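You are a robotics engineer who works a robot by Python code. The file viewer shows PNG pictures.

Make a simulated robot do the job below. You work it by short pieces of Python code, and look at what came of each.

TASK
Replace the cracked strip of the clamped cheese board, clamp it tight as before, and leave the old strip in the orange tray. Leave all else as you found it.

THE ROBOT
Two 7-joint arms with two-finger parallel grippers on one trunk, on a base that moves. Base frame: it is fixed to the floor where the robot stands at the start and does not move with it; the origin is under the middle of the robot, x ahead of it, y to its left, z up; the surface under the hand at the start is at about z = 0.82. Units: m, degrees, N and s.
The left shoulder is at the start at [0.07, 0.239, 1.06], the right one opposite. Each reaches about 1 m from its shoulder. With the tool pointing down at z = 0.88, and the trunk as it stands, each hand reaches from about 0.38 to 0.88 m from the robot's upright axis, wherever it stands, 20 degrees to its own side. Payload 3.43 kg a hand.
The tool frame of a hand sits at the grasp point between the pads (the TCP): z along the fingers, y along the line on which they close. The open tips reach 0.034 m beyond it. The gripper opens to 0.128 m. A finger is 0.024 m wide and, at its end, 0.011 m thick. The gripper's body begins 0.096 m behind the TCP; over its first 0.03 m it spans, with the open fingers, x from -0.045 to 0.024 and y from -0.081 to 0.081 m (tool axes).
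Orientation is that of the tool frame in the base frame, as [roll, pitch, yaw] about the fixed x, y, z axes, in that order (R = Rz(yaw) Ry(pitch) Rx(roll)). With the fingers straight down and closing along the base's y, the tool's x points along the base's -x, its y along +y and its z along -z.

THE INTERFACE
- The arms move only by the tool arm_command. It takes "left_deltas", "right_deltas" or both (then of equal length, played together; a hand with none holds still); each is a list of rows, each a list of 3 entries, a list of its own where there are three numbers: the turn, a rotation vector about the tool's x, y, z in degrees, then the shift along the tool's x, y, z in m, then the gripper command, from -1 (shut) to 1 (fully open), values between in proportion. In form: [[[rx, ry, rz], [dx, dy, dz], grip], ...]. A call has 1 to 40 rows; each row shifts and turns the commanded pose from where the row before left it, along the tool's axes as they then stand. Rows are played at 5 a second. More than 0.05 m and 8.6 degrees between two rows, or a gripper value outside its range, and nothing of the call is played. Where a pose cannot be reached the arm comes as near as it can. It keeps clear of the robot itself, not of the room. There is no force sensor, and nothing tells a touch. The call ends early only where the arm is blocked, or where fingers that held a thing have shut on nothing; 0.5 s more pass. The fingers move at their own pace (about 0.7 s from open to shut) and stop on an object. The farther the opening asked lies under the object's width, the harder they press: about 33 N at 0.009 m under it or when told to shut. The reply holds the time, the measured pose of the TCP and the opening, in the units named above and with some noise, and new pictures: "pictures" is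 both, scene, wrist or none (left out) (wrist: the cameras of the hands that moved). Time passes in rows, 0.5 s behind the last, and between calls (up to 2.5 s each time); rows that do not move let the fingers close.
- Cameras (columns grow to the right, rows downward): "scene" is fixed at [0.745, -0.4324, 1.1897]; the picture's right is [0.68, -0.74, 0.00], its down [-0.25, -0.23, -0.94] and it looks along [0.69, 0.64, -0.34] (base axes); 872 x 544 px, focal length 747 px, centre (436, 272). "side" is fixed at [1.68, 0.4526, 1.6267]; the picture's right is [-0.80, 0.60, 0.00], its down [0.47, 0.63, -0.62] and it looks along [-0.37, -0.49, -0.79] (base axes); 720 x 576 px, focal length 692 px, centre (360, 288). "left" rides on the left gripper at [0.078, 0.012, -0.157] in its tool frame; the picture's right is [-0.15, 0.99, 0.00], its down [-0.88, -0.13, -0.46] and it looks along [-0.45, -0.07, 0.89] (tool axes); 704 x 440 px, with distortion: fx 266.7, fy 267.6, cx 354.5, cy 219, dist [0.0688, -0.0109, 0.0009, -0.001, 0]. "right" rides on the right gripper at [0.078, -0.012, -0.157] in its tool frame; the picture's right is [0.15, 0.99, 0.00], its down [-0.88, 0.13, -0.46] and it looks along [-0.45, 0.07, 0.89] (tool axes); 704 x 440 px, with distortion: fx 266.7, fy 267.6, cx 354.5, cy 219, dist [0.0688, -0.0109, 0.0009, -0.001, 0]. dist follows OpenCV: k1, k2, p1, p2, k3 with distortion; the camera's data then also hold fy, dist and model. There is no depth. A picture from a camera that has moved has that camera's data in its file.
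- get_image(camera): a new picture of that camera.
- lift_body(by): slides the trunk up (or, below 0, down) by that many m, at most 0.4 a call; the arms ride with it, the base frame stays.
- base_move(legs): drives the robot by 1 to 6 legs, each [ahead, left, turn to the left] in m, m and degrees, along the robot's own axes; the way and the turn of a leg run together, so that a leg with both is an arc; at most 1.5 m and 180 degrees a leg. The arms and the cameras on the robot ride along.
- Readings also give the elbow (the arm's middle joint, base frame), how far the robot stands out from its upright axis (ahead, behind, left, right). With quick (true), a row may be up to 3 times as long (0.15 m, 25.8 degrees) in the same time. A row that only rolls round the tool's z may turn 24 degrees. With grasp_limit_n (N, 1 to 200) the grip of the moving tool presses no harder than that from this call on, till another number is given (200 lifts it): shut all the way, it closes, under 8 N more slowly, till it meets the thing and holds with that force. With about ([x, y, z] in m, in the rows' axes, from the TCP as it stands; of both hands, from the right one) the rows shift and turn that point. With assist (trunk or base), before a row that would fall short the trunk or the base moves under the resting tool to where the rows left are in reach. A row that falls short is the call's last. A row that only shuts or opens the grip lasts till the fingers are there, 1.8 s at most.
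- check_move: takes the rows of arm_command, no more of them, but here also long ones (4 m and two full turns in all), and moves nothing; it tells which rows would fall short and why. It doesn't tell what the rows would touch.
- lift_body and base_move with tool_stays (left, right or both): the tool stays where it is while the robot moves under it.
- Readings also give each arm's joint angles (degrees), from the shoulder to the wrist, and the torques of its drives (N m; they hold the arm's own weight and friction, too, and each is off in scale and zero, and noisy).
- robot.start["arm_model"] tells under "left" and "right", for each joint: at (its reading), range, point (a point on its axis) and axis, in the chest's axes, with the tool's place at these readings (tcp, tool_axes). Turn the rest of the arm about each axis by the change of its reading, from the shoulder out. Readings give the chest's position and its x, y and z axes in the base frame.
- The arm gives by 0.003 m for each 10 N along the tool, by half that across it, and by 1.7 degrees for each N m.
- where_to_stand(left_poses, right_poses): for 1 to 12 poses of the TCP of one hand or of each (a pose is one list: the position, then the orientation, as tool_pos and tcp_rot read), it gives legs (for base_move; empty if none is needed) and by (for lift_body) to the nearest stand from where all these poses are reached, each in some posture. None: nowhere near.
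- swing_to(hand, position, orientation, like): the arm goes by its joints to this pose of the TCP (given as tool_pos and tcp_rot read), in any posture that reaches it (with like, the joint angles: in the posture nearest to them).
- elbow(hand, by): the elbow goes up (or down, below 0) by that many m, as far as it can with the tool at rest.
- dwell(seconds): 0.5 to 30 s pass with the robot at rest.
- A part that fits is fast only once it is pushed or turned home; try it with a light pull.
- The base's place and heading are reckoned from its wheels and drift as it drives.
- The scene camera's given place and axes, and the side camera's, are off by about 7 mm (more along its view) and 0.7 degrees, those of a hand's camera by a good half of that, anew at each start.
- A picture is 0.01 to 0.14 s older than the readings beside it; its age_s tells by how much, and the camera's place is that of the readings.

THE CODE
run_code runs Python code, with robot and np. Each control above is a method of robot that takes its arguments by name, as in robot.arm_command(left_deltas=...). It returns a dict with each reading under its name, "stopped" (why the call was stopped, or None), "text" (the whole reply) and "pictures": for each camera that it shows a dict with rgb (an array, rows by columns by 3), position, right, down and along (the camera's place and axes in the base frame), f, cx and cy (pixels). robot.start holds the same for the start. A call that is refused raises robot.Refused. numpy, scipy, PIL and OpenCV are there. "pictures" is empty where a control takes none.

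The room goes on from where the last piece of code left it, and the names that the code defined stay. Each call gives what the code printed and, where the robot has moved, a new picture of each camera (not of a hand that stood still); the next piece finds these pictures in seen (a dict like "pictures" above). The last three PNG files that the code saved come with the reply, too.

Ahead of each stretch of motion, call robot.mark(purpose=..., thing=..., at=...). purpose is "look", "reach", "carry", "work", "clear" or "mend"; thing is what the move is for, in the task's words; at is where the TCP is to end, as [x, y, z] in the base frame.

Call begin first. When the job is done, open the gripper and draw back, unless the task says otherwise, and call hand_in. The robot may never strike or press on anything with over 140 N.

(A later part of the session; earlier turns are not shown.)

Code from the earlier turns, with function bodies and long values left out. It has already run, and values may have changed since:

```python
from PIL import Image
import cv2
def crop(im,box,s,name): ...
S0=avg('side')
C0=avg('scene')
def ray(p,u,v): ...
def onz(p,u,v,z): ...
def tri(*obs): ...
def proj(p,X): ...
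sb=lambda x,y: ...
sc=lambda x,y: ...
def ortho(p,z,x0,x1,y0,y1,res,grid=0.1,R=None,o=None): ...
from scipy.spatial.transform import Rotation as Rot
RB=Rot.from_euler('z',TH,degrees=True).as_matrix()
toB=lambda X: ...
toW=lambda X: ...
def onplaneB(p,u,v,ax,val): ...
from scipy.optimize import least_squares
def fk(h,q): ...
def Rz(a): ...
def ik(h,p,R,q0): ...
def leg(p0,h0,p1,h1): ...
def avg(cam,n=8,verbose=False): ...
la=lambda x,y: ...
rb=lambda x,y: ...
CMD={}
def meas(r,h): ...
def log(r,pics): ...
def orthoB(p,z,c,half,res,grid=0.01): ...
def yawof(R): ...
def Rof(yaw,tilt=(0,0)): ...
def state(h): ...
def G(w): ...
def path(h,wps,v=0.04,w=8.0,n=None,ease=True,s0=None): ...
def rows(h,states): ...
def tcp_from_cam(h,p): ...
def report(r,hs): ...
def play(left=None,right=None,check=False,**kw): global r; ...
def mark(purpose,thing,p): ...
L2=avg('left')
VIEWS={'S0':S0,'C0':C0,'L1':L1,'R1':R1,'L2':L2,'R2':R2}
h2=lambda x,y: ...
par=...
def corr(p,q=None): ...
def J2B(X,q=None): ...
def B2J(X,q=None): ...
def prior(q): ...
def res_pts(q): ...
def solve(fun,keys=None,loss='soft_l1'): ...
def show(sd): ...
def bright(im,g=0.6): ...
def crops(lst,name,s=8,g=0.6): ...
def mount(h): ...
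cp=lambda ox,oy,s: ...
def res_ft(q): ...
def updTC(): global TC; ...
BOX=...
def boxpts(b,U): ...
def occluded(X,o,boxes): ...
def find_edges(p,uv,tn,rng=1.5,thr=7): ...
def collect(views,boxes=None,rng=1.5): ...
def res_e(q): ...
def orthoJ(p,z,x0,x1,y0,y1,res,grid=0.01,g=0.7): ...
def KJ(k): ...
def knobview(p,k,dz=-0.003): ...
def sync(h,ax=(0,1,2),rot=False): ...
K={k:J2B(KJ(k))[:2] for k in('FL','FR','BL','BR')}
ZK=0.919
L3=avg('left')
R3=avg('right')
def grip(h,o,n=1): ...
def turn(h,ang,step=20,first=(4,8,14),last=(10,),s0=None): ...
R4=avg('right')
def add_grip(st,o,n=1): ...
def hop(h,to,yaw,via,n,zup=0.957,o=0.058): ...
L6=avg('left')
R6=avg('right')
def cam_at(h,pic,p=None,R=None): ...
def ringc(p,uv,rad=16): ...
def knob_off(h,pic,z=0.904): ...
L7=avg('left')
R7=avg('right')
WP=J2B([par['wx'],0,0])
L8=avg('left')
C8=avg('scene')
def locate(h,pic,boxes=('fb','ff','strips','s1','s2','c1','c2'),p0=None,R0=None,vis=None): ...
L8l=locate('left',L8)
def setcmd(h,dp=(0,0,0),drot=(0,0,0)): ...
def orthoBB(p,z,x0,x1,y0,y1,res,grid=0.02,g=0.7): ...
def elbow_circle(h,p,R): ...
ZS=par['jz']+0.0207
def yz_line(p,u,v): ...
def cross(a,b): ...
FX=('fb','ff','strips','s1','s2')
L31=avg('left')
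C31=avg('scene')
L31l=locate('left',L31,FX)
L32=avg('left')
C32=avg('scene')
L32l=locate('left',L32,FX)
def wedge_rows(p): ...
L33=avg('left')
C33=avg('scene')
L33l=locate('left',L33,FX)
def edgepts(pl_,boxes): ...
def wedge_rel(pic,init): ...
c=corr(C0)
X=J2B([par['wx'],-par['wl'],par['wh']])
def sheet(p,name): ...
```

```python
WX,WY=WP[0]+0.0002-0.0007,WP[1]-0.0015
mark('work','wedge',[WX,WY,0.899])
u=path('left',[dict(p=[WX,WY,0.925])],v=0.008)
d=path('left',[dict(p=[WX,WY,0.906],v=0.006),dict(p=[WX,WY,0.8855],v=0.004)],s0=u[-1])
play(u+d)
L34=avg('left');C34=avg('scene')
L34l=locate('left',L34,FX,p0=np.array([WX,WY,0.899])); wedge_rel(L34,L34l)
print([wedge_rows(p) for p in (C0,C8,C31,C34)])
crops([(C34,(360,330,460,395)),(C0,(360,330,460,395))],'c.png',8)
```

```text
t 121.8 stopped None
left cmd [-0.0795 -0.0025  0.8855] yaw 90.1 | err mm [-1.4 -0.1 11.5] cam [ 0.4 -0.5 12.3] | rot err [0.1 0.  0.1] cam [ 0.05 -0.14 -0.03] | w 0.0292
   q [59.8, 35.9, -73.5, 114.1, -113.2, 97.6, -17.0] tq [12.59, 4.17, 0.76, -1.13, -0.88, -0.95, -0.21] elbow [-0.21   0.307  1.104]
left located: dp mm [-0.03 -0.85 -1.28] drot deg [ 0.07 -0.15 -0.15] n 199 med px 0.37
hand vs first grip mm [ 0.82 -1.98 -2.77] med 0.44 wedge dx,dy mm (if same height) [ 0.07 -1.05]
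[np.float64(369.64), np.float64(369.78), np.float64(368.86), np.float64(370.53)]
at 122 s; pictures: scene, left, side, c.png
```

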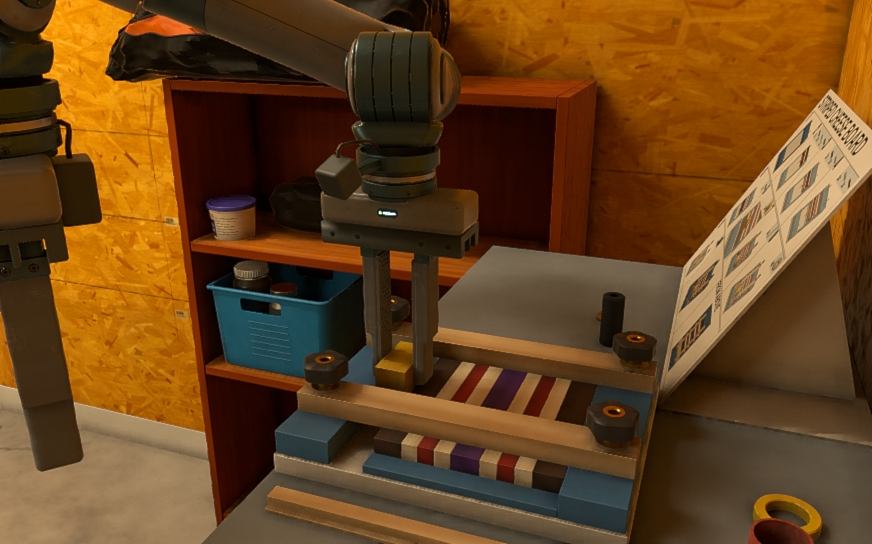

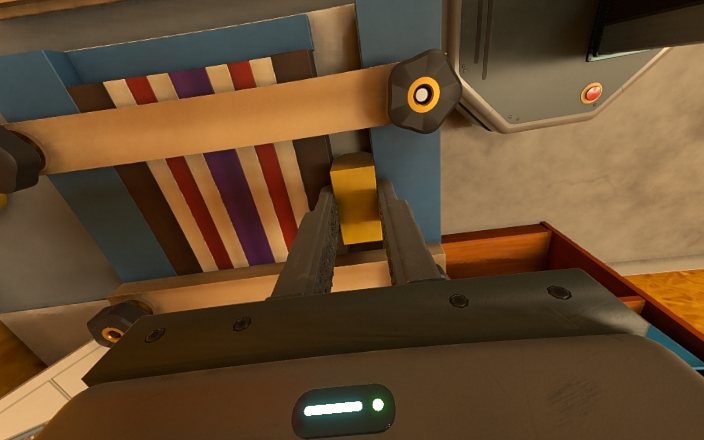

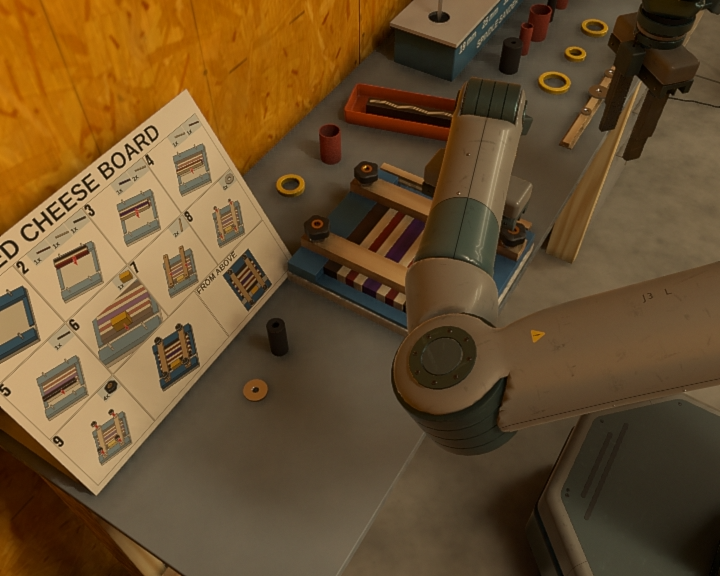

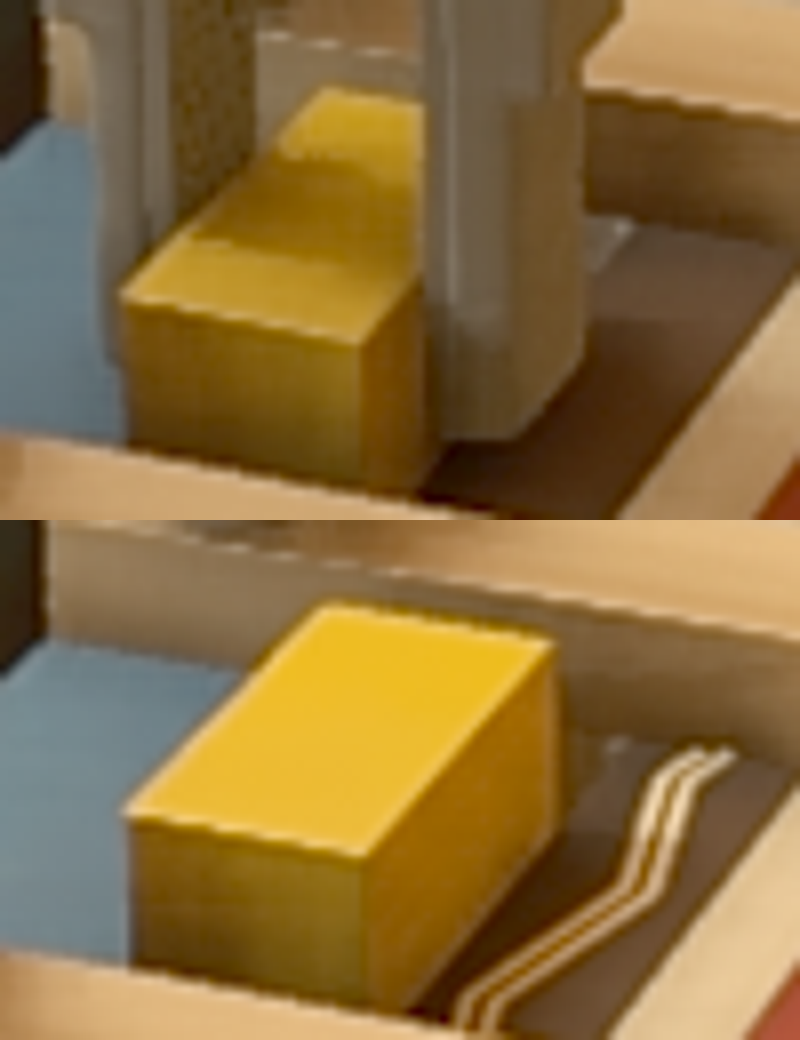

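```python
play(path('left',[dict(p=[WX,WY,0.897],v=0.005),dict(p=[WX,WY,0.9016],v=0.002)]))
L35=avg('left');C35=avg('scene')
L35l=locate('left',L35,FX); wedge_rel(L35,L35l)
print([wedge_rows(p) for p in (C0,C8,C34,C35)])
crops([(C35,(360,330,460,395)),(C34,(360,330,460,395))],'c.png',8)
```

```text
t 123.4 stopped None
left cmd [-0.0795 -0.0025  0.9016] yaw 90.1 | err mm [ 0.6 -0.5 -1.7] cam [ 0.5  0.2 -0.9] | rot err [0.1 0.  0.1] cam [ 0.19 -0.    0.05] | w 0.0287
   q [60.1, 36.1, -73.4, 114.8, -112.9, 98.0, -16.5] tq [24.55, 4.12, 9.46, 4.05, 0.07, 0.07, -0.13] elbow [-0.208  0.308  1.103]
left located: dp mm [ 0.52 -0.06 -0.79] drot deg [ 0.13  0.21 -0.14] n 204 med px 0.42
hand vs first grip mm [ 0.8  -1.09 -0.6 ] med 0.62 wedge dx,dy mm (if same height) [0.23 0.84]
[np.float64(369.64), np.float64(369.78), np.float64(370.53), np.float64(367.07)]
at 123 s; pictures: scene, side, c.png
```

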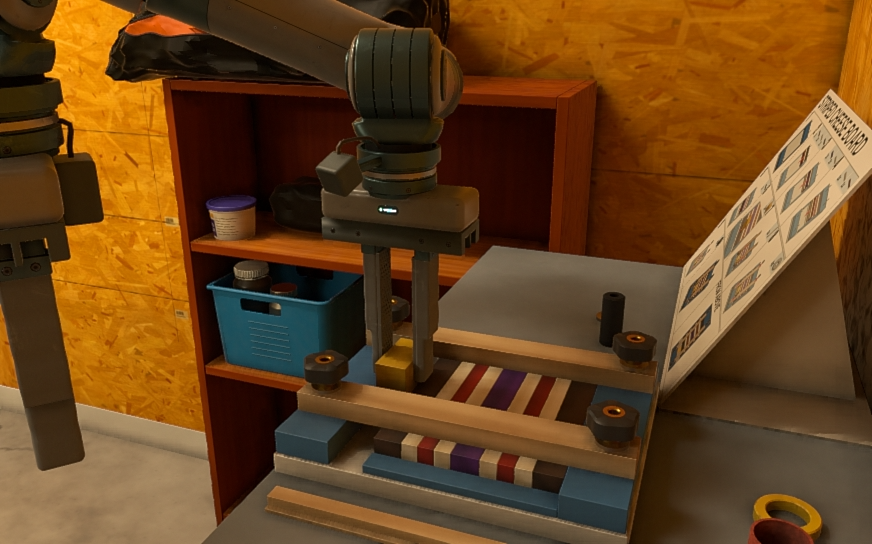

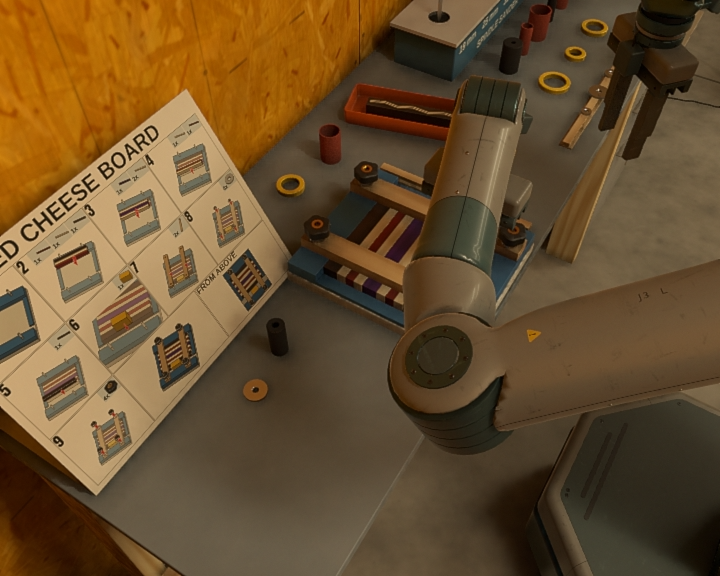

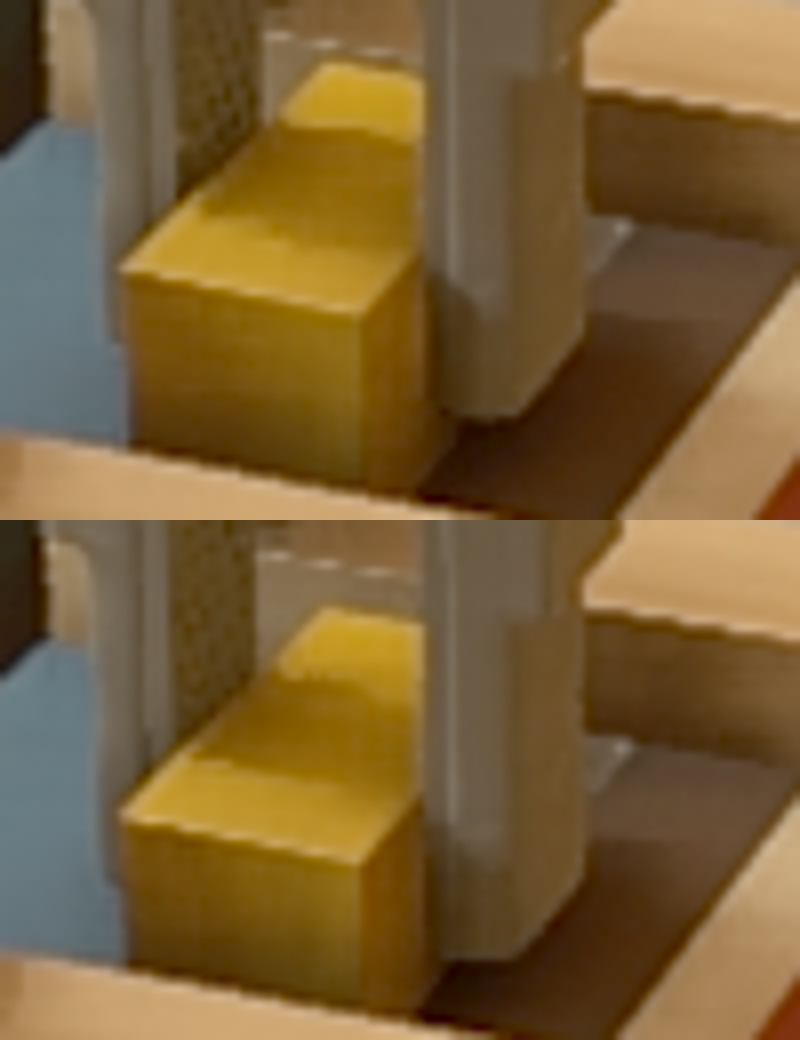

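```python
WY+=0.0006
u=path('left',[dict(p=[WX,WY,0.926])],v=0.008)
d=path('left',[dict(p=[WX,WY,0.906],v=0.005),dict(p=[WX,WY,0.888],v=0.003)],s0=u[-1])
play(u+d)
L36=avg('left');C36=avg('scene')
L36l=locate('left',L36,FX,p0=np.array([WX,WY,0.897])); wedge_rel(L36,L36l)
def inhand(p):
    lum=p['rgb'].astype(float)@[.3,.59,.11]; o=[]
    for u in range(350,378,2):
        g=-np.diff(lum[236:248,u]); i=int(np.clip(g.argmax(),1,9)); w=np.clip(g[i-1:i+2],0,None); o.append(237+(np.arange(i-1,i+2)*w).sum()/w.sum())
    return float(np.mean(o).round(2))
print([wedge_rows(p) for p in (C0,C34,C35,C36)],[inhand(p) for p in (L31,L32,L33,L34,L35,L36)])
crops([(C36,(360,330,460,395)),(C0,(360,330,460,395))],'c.png',8)
```

```text
t 127.1 stopped None
left cmd [-0.0795 -0.0019  0.888 ] yaw 90.1 | err mm [0.6 0.4 8.8] cam [ 0.9  0.5 10.1] | rot err [0.1 0.  0.1] cam [0.11 0.01 0.06] | w 0.0287
   q [59.8, 36.1, -73.5, 114.1, -113.2, 97.5, -17.1] tq [15.36, 3.02, 2.48, -0.06, -0.69, -1.07, -0.21] elbow [-0.206  0.311  1.103]
left located: dp mm [ 0.43 -0.26  0.76] drot deg [ 0.05  0.13 -0.02] n 193 med px 0.35
hand vs first grip mm [ 0.92 -0.26 -3.25] med 0.75 wedge dx,dy mm (if same height) [0.15 0.73]
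[np.float64(369.64), np.float64(370.53), np.float64(367.07), np.float64(369.47)] [240.63, 240.63, 240.64, 242.55, 242.9, 242.9]
at 127 s; pictures: scene, left, side, c.png
```

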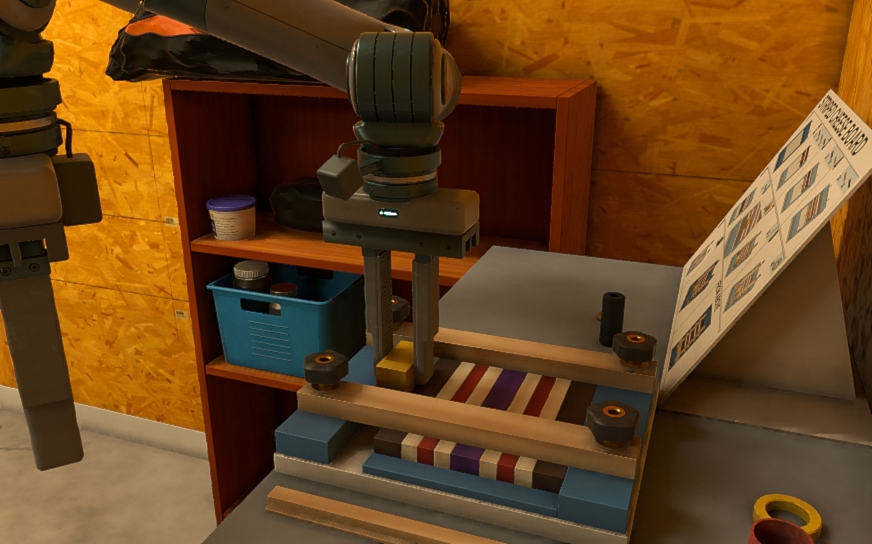

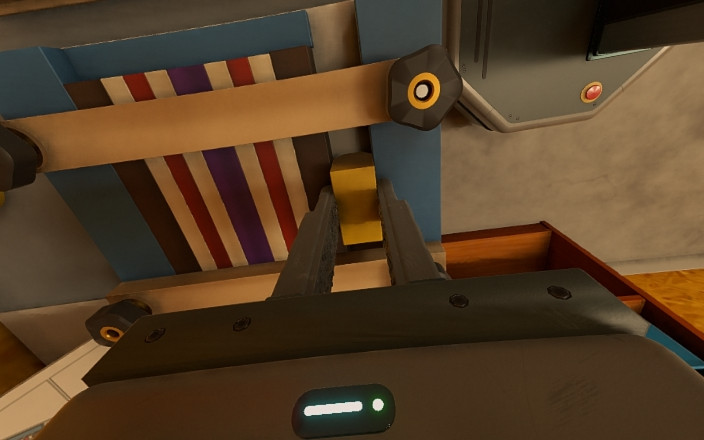

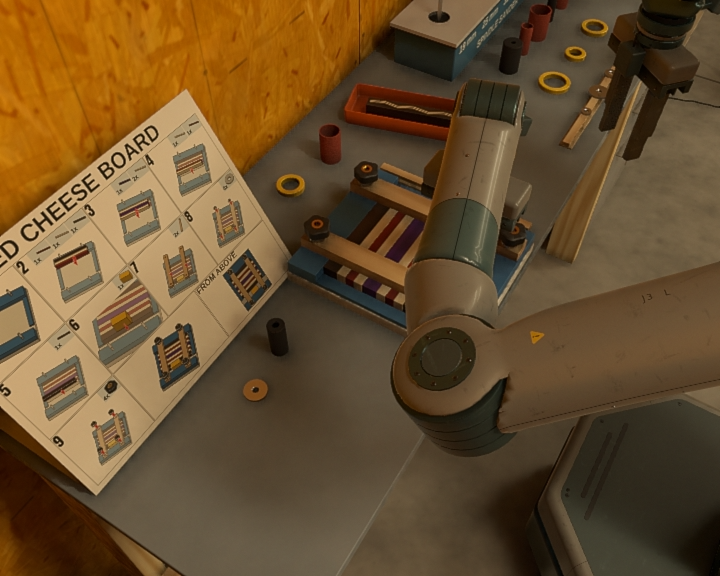

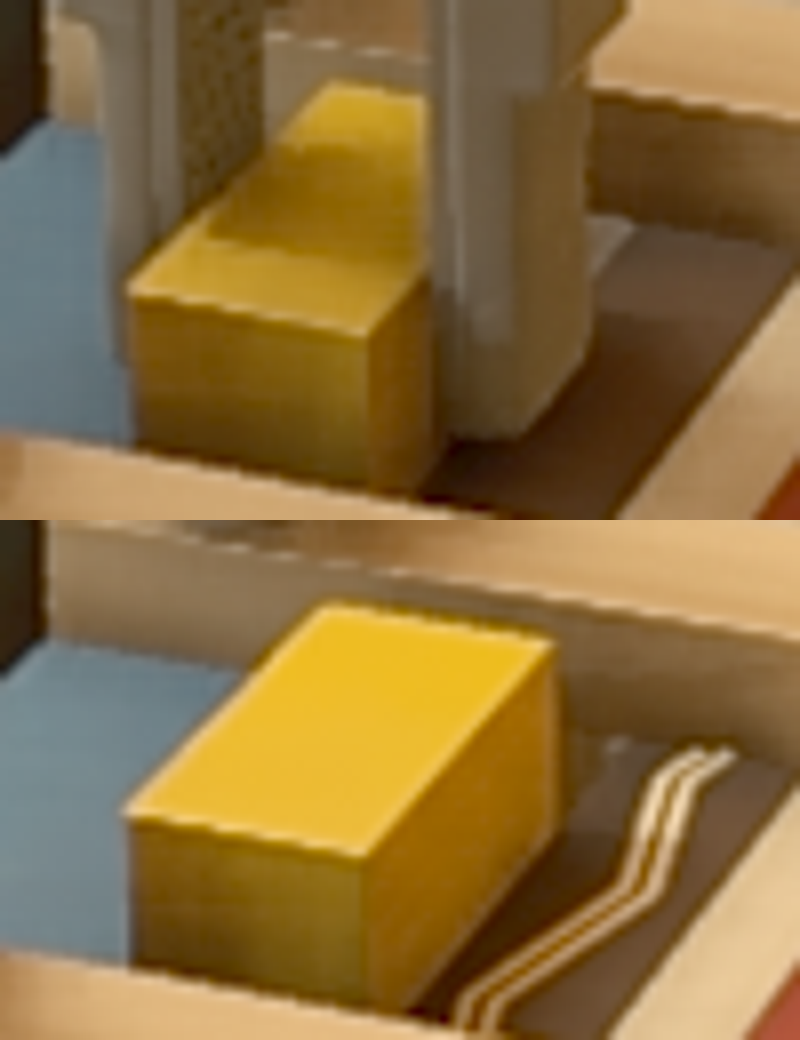

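```python
play(path('left',[dict(p=[WX,WY,0.8965],v=0.004),dict(p=[WX,WY,0.8993],v=0.0012)]))
L37=avg('left');C37=avg('scene')
print([wedge_rows(p) for p in (C0,C36,C37)],[inhand(p) for p in (L36,L37)])
crops([(C37,(360,330,460,395)),(C36,(360,330,460,395))],'c.png',8)
L37l=locate('left',L37,FX)
Image.fromarray(np.hstack([orthoBB(p,ZS,-0.105,-0.035,-0.06,0.0,0.0001,0.01) for p in (L37l,L8l)])).save('a.png')
Image.fromarray(np.hstack([orthoBB(p,ZS,-0.105,-0.035,-0.05,0.05,0.0001,0.01) for p in (R4,L7)])).save('b.png')
```

```text
t 128.9 stopped None
left cmd [-0.0795 -0.0019  0.8993] yaw 90.1 | err mm [0.  0.2 0.1] cam [ 0.  -0.3 -1.2] | rot err [0.1 0.  0.1] cam [ 0.07 -0.03  0.06] | w 0.0287
   q [59.9, 36.2, -73.5, 114.8, -113.1, 97.9, -16.5] tq [24.52, 3.52, 9.24, 3.89, 0.26, 0.14, -0.13] elbow [-0.206  0.309  1.105]
[np.float64(369.64), np.float64(369.47), np.float64(368.47)] [242.9, 242.9]
left located: dp mm [ 0.59 -0.39  0.28] drot deg [ 0.06  0.36 -0.03] n 185 med px 0.32
at 129 s; pictures: scene, side, c.png, a.png, b.png
```

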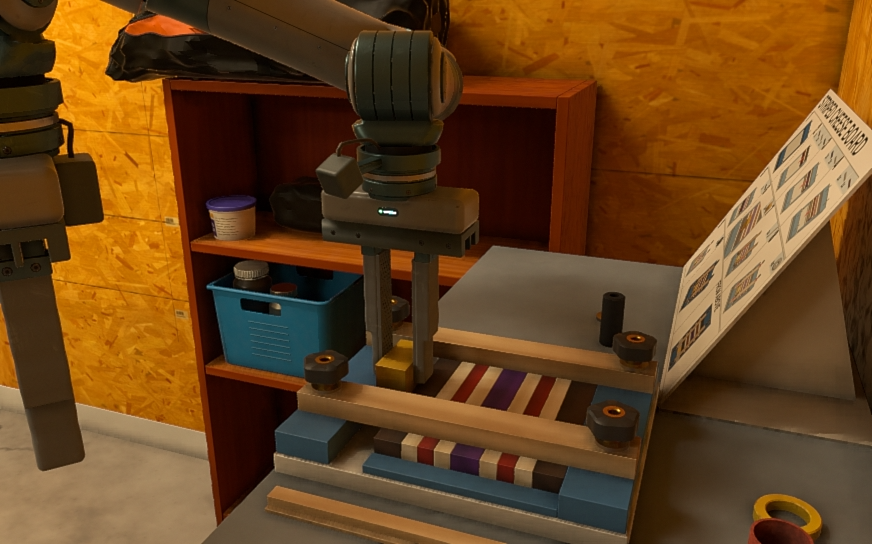

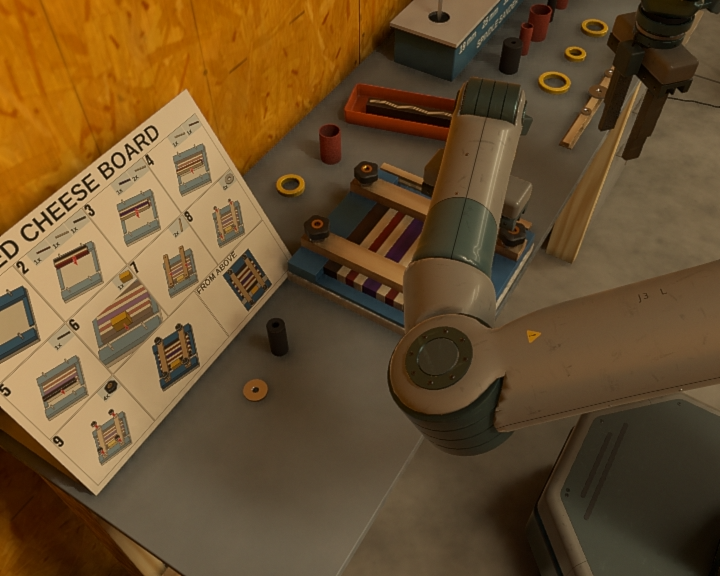

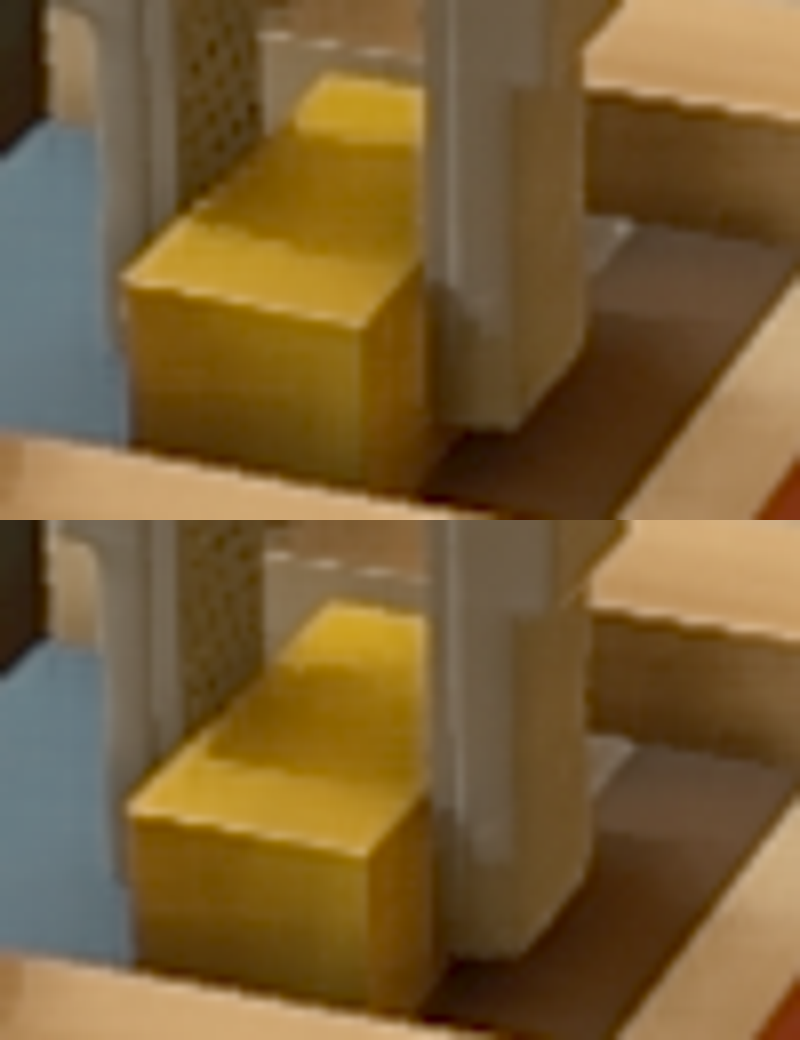

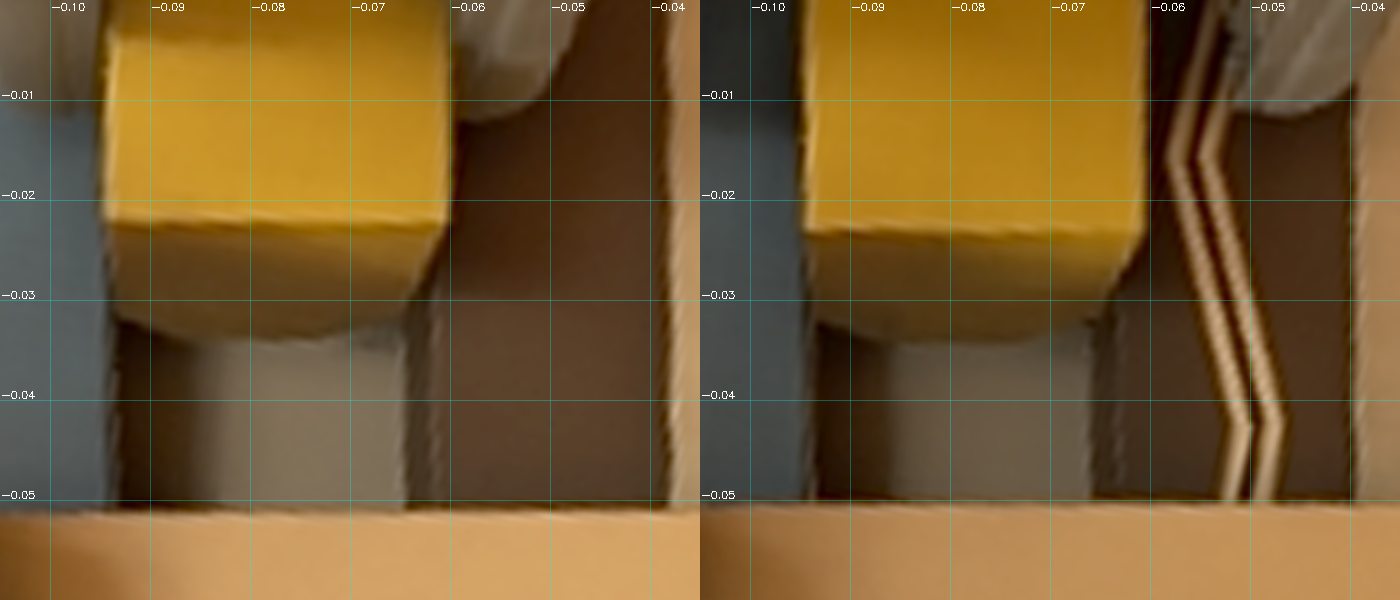

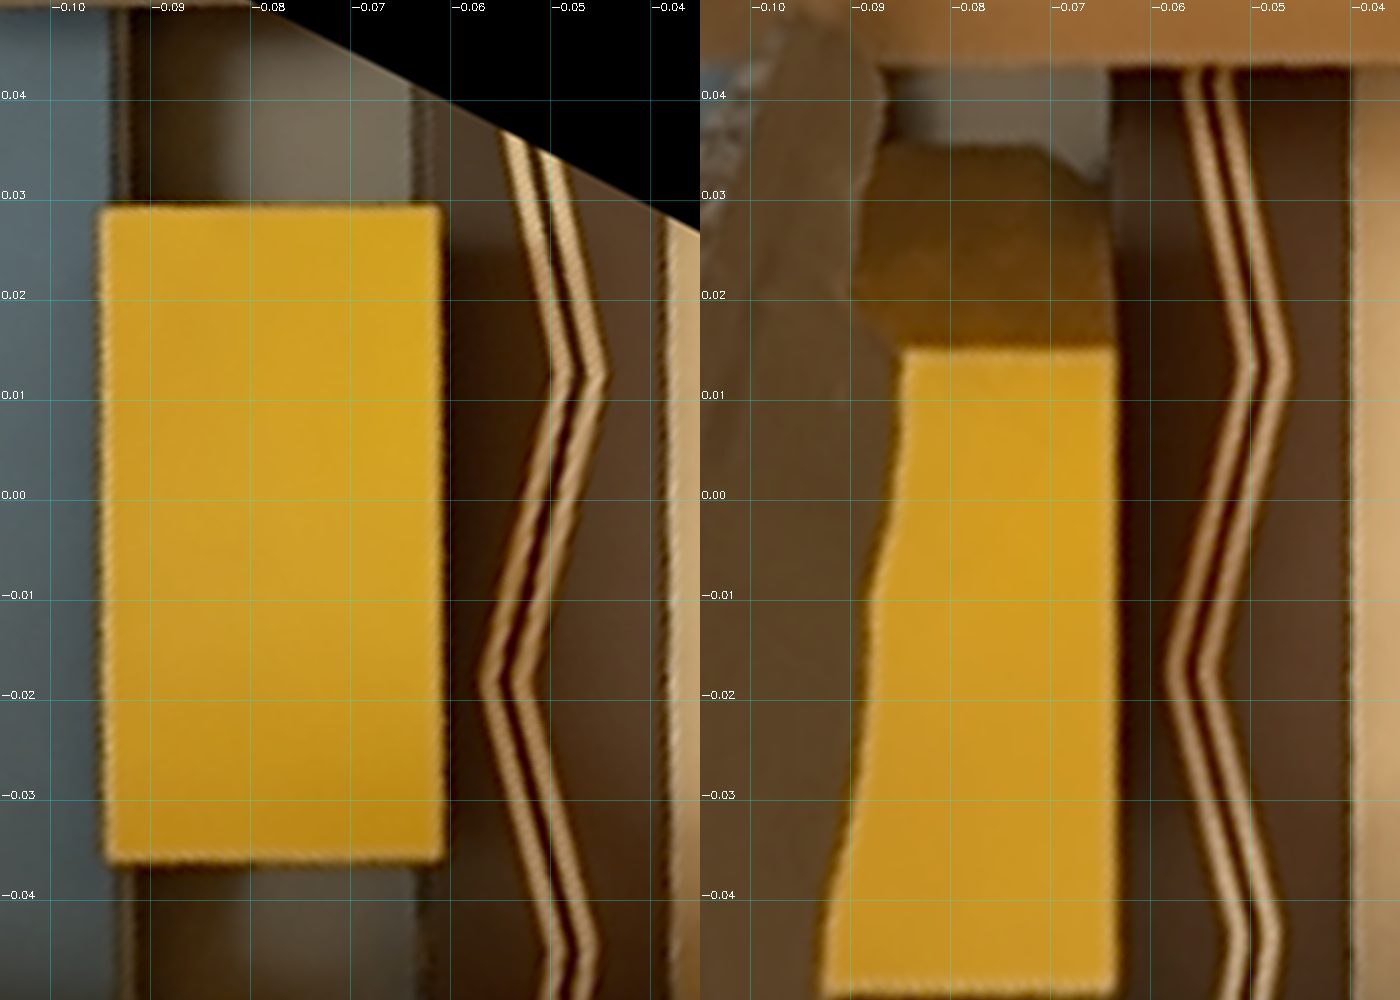

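```python
d=path('left',[dict(p=[WX+0.0003,WY-0.0003,0.891])],v=0.004)
u=path('left',[dict(p=[WX+0.0003,WY-0.0003,0.8965])],n=1,s0=d[-1])
play(add_grip(d+u,0.052))
C38=avg('scene'); print([wedge_rows(p) for p in (C0,C8,C38)])
pl=path('left',[dict(dp=[0,0,0.04],yaw=96,v=0.016),dict(p=[0.0,0.03,0.965],yaw=160),dict(p=[*K['BL'],0.952],yaw=235,o=0.058),dict(p=[*K['BL'],ZK+0.0005],yaw=259,v=0.012)],v=0.03)
setcmd('right',(0.4,-1.2,-0.6),(-0.07,-0.15,0))
pr=path('right',[dict(p=[-0.135,-0.10,0.965]),dict(p=[*K['FR'],0.95],yaw=48,tilt=(0,0)),dict(p=[*K['FR'],ZK+0.0005],v=0.012)],v=0.025)
pr=[state('right')]*(len(pl)-len(pr))+pr
print([round(np.linalg.norm(a[:2]-b[:2]),2).item() for a,b in zip(pl,pr)])
play(pl,pr,check=True)
```

```text
t 130.6 stopped None
left cmd [-0.0792 -0.0022  0.8965] yaw 90.1 | err mm [ 0.  -1.2  0.6] cam [-0.1 -0.5  0.8] | rot err [ 0.1 -0.1 -0.1] cam [ 0.04 -0.02  0.01] | w 0.0522
   q [59.8, 36.2, -73.6, 114.6, -113.3, 97.6, -16.7] tq [23.44, 4.55, 9.04, 3.78, -0.06, -0.1, -0.19] elbow [-0.208  0.309  1.104]
[np.float64(369.64), np.float64(369.78), np.float64(369.68)]
[0.3, 0.3, 0.3, 0.3, 0.31, 0.32, 0.32, 0.33, 0.34, 0.35, 0.36, 0.36, 0.35, 0.35, 0.34, 0.33, 0.33, 0.32, 0.31, 0.3, 0.29, 0.28, 0.28, 0.28, 0.28]
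25 every row is in reach
at 131 s; pictures: scene, left, side
```

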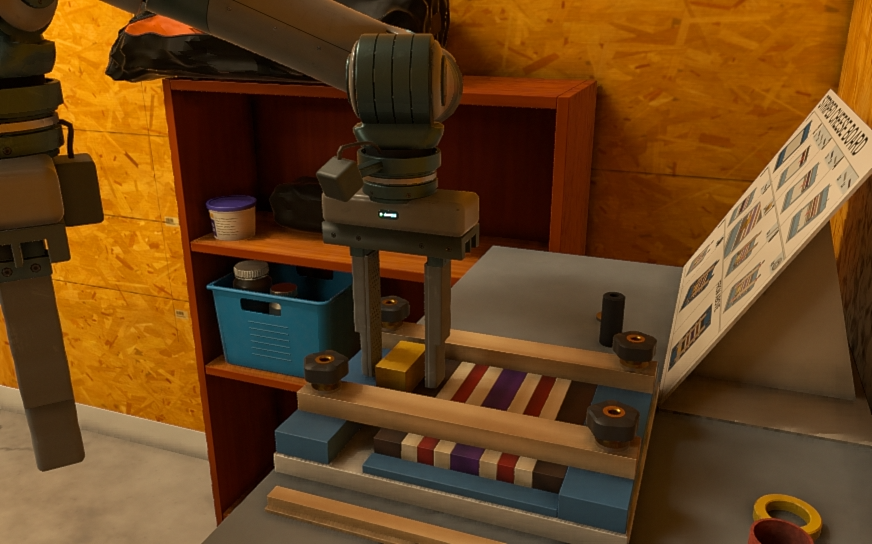

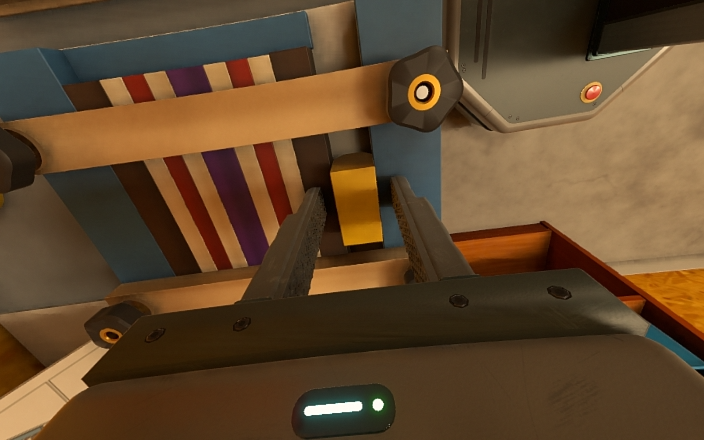

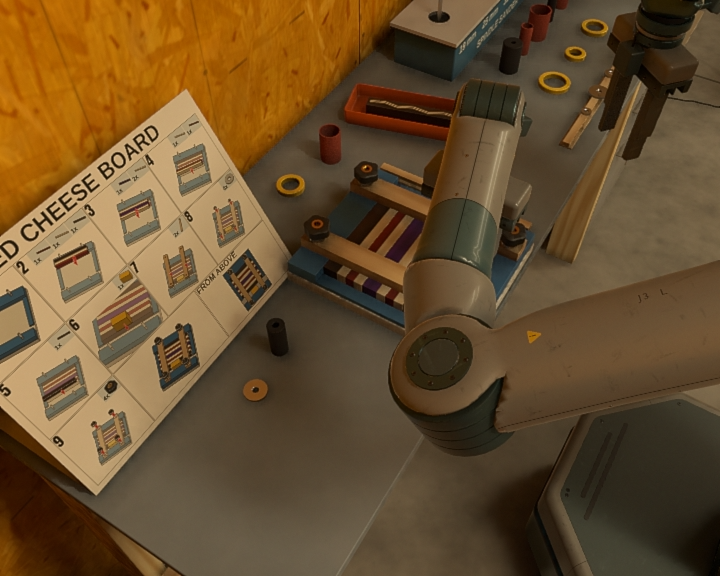

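```python
mark('reach','clamp knobs',[*K['BL'],ZK])
play(pl,pr)
L39=avg('left');R39=avg('right');C39=avg('scene')
dl,dr=knob_off('left',L39,.905),knob_off('right',R39,.905);print(dl,dr)
def polar(p,k,dz=0.0):
    pc=corr(p); c=toW(J2B(KJ(k)+[0,0,dz])); uv=proj(pc,c)[0]; uv=ringc(p,uv)[0]; uv=ringc(p,uv)[0]
    cc=toB(onz(pc,*uv,c[2])); A,Rr=np.meshgrid(np.radians(np.arange(0,360,0.25)),np.arange(0.024,0.009,-0.0001))
    Pn=cc+np.stack([Rr*np.cos(A),Rr*np.sin(A),np.full(A.shape,-0.003)],-1).reshape(-1,3); q=proj(pc,toW(Pn)).astype(np.float32)-.5
    im=np.ascontiguousarray(bright(cv2.remap(p['rgb'],q[:,0].reshape(A.shape),q[:,1].reshape(A.shape),cv2.INTER_CUBIC),.5))
    for a in range(0,360,12):
        cv2.line(im,(a*4,135 if a%72 else 110),(a*4,150),(0,255,0),1)
        if a%36==0: cv2.putText(im,str(a),(a*4+2,132),0,.4,(255,255,255))
    cv2.putText(im,k,(5,20),0,.7,(255,255,255),2)
    return im
Image.fromarray(np.vstack([polar(L3,'BL'),polar(L6,'FL'),polar(R3,'FR'),polar(R6,'BR'),polar(L39,'BL',.001),polar(L7,'FL',.001),polar(R39,'FR',.001),polar(R7,'BR',.001)])).save('a.png')
```

```text
t 136.1 stopped None
left cmd [0.1213 0.0675 0.9195] yaw 259.0 | err mm [-0.3 -1.  -0.5] cam [0.3 1.8 0. ] | rot err [-0.25 -0.26 -0.1 ] cam [-0.2  -0.38 -0.09] | w 0.0578
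   q [65.2, 27.4, -62.0, 73.5, -115.9, 97.4, 117.5] tq [30.46, 3.85, 8.2, 4.17, -0.08, -0.07, -0.14] elbow [-0.165  0.252  1.125]
right cmd [-0.1225 -0.0694  0.9195] yaw 48.0 | err mm [1.  0.3 0. ] cam [ 1.7 -0.3  0.9] | rot err [-0.07 -0.07 -0.  ] cam [-0.11 -0.18  0.01] | w 0.058
   q [92.5, 2.2, -112.0, 103.4, -93.1, 68.2, -126.4] tq [23.76, 0.21, 8.6, 0.79, 0.25, 0.07, 0.1] elbow [-0.098 -0.384  1.287]
(array([-0.001 ,  0.0008, -0.0145]), array([356.2945, 205.6037]), array([21.0433, 22.5885])) (array([ 0.0008,  0.0004, -0.0145]), array([346.8638, 211.2283]), array([20.4457, 22.1976]))
at 136 s; pictures: scene, right, left, side, a.png
```

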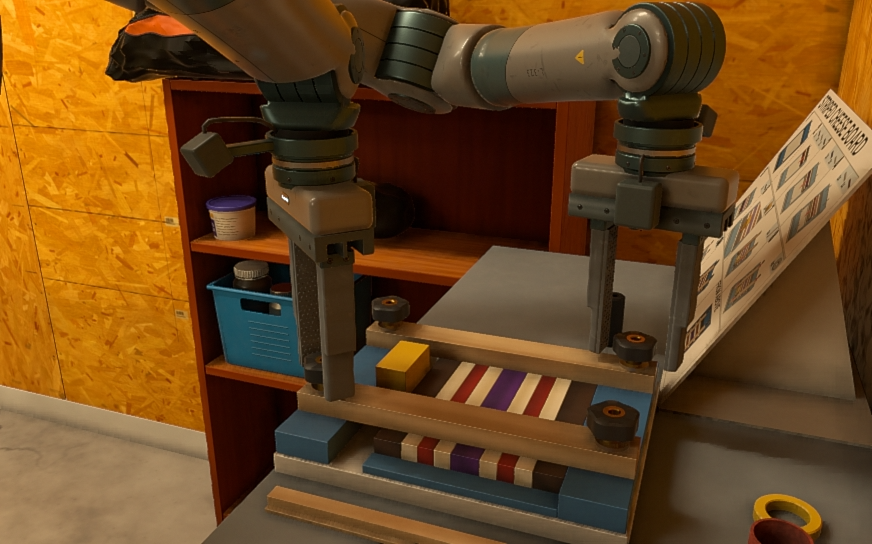

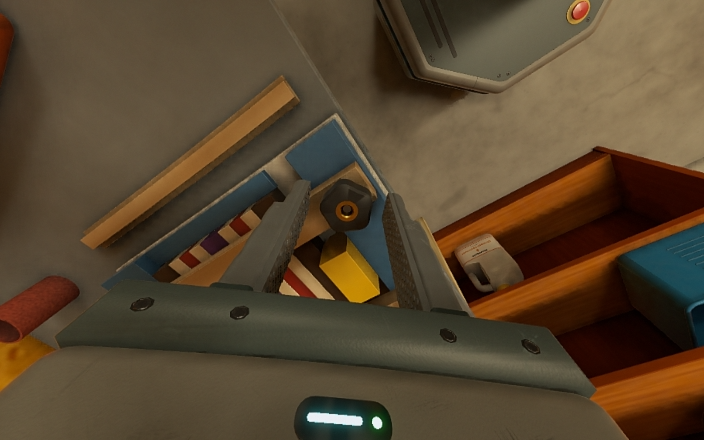

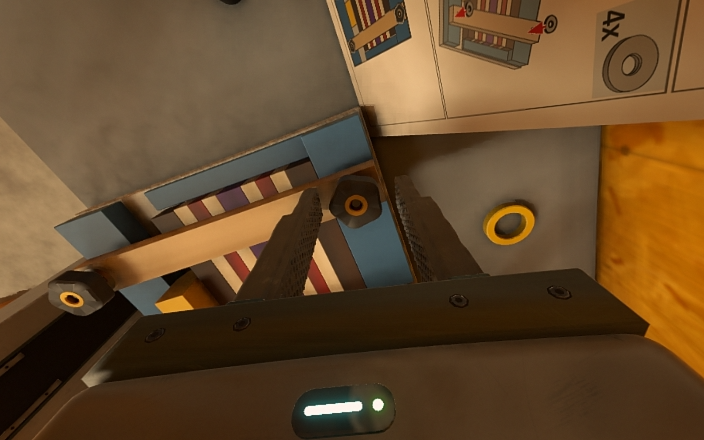

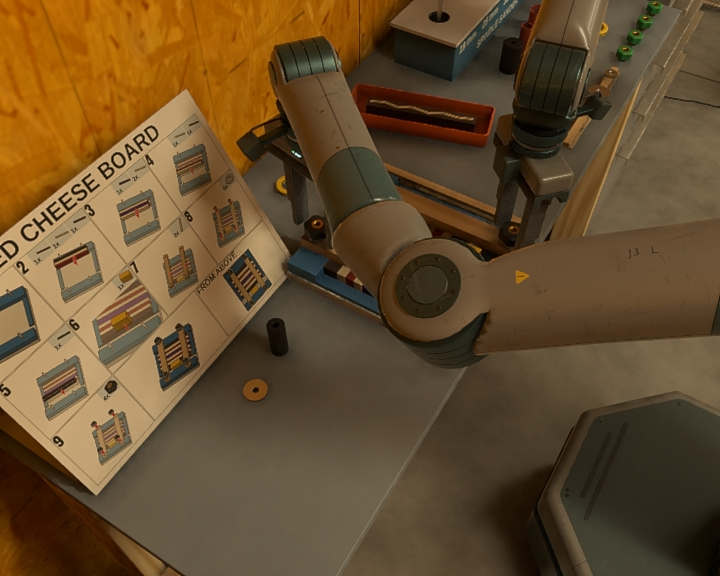

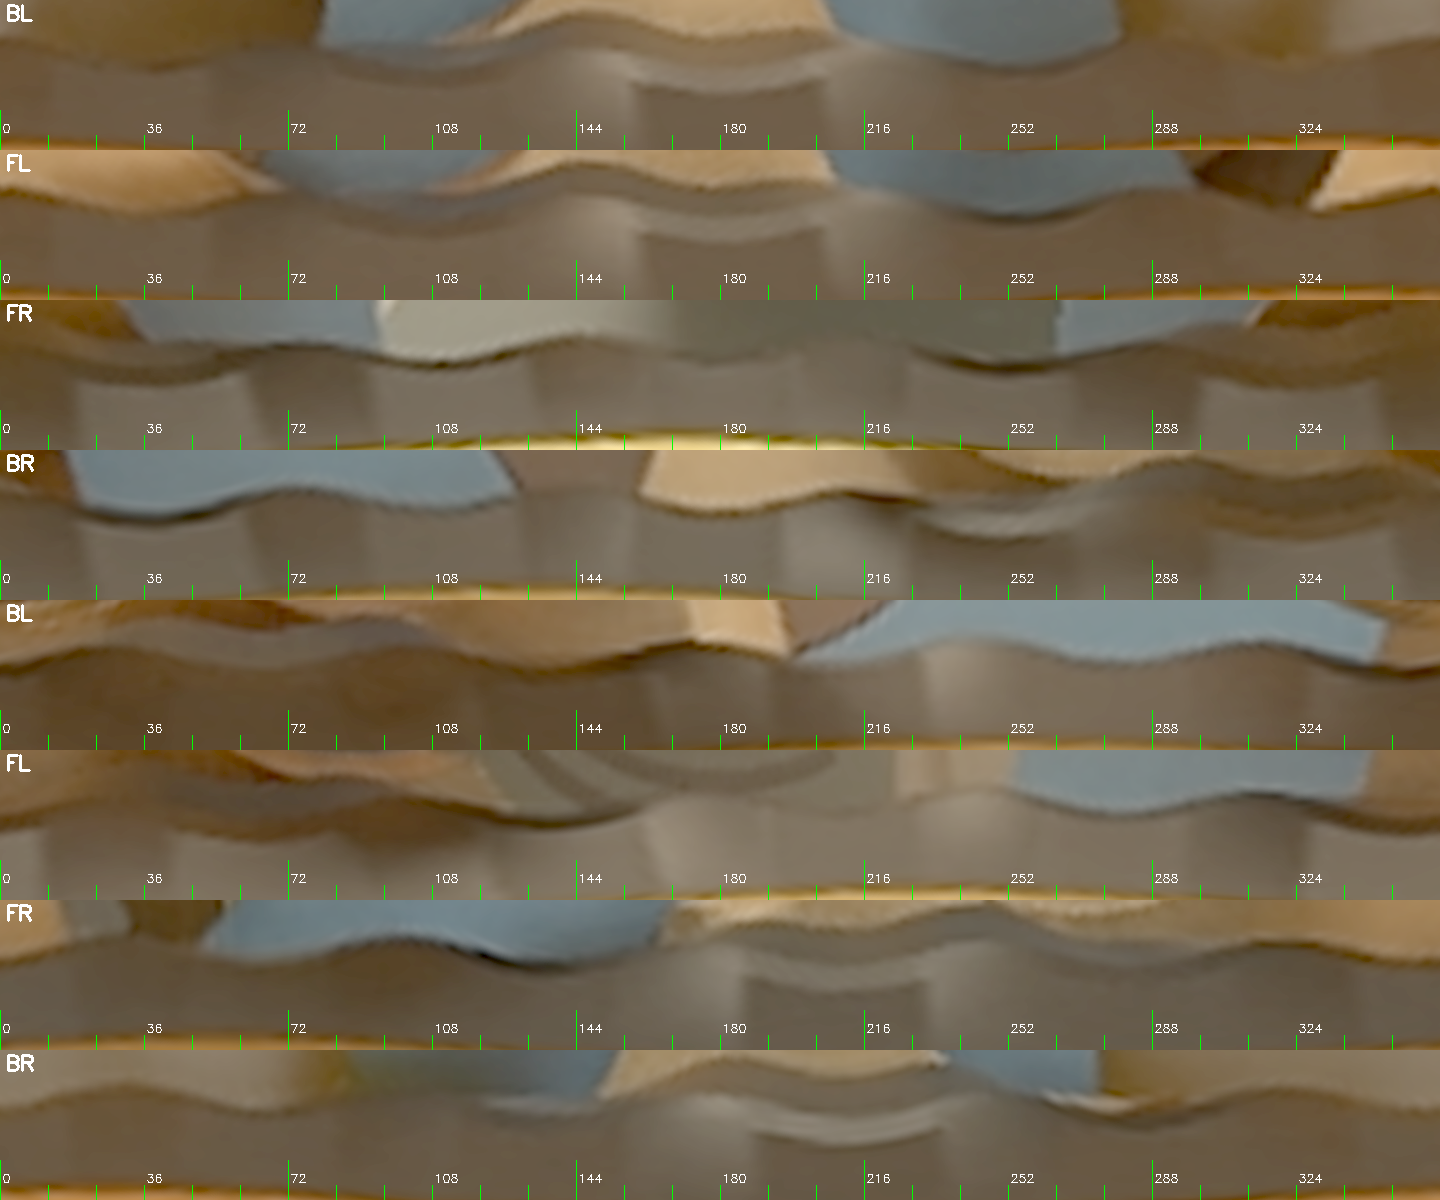

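```python
CMD['left']['p']-=dl[0]*[.7,.7,0]; CMD['right']['p']-=dr[0]*[.5,.5,0]
mark('work','clamp knobs',[*K['BL'],ZK])
gl=add_grip(path('left',[dict(p=[*K['BL'],ZK],o=0.045)],n=1),0); gr=add_grip(path('right',[dict(p=[*K['FR'],ZK],o=0.045)],n=1),0)
kw=dict(first=(10,),last=(14,9,6,4))
play(gl+turn('left',-252,s0=gl[-1],**kw),gr+turn('right',-253,s0=gr[-1],**kw))
L40=avg('left');R40=avg('right');C40=avg('scene')
Image.fromarray(np.vstack([polar(L3,'BL'),polar(L40,'BL'),polar(R3,'FR'),polar(R40,'FR')])).save('a.png')
```

```text
t 140.4 stopped None
left cmd [0.1213 0.0675 0.919 ] yaw 7.0 | err mm [-0.9  0.2  0. ] cam [-1.2  1.2  1. ] | rot err [ 0.2   0.02 -0.3 ] cam [ 0.25 -0.04 -0.34] | w 0.0367
   q [76.6, 30.4, -84.3, 73.6, -101.1, 85.6, -130.4] tq [31.12, 2.32, 9.43, 3.09, 0.67, 0.21, -0.26] elbow [-0.153  0.271  1.188]
right cmd [-0.1225 -0.0694  0.919 ] yaw -205.0 | err mm [ 1.1  0.7 -1. ] cam [-0.4 -1.2 -0.2] | rot err [ 0.14 -0.17  0.4 ] cam [ 0.07 -0.11  0.43] | w 0.0363
   q [86.5, 4.3, -105.0, 103.8, -97.6, 76.0, 125.6] tq [26.06, -1.3, 11.35, 0.92, -0.35, -0.27, 0.45] elbow [-0.1   -0.397  1.242]
at 140 s; pictures: scene, right, left, side, a.png
```

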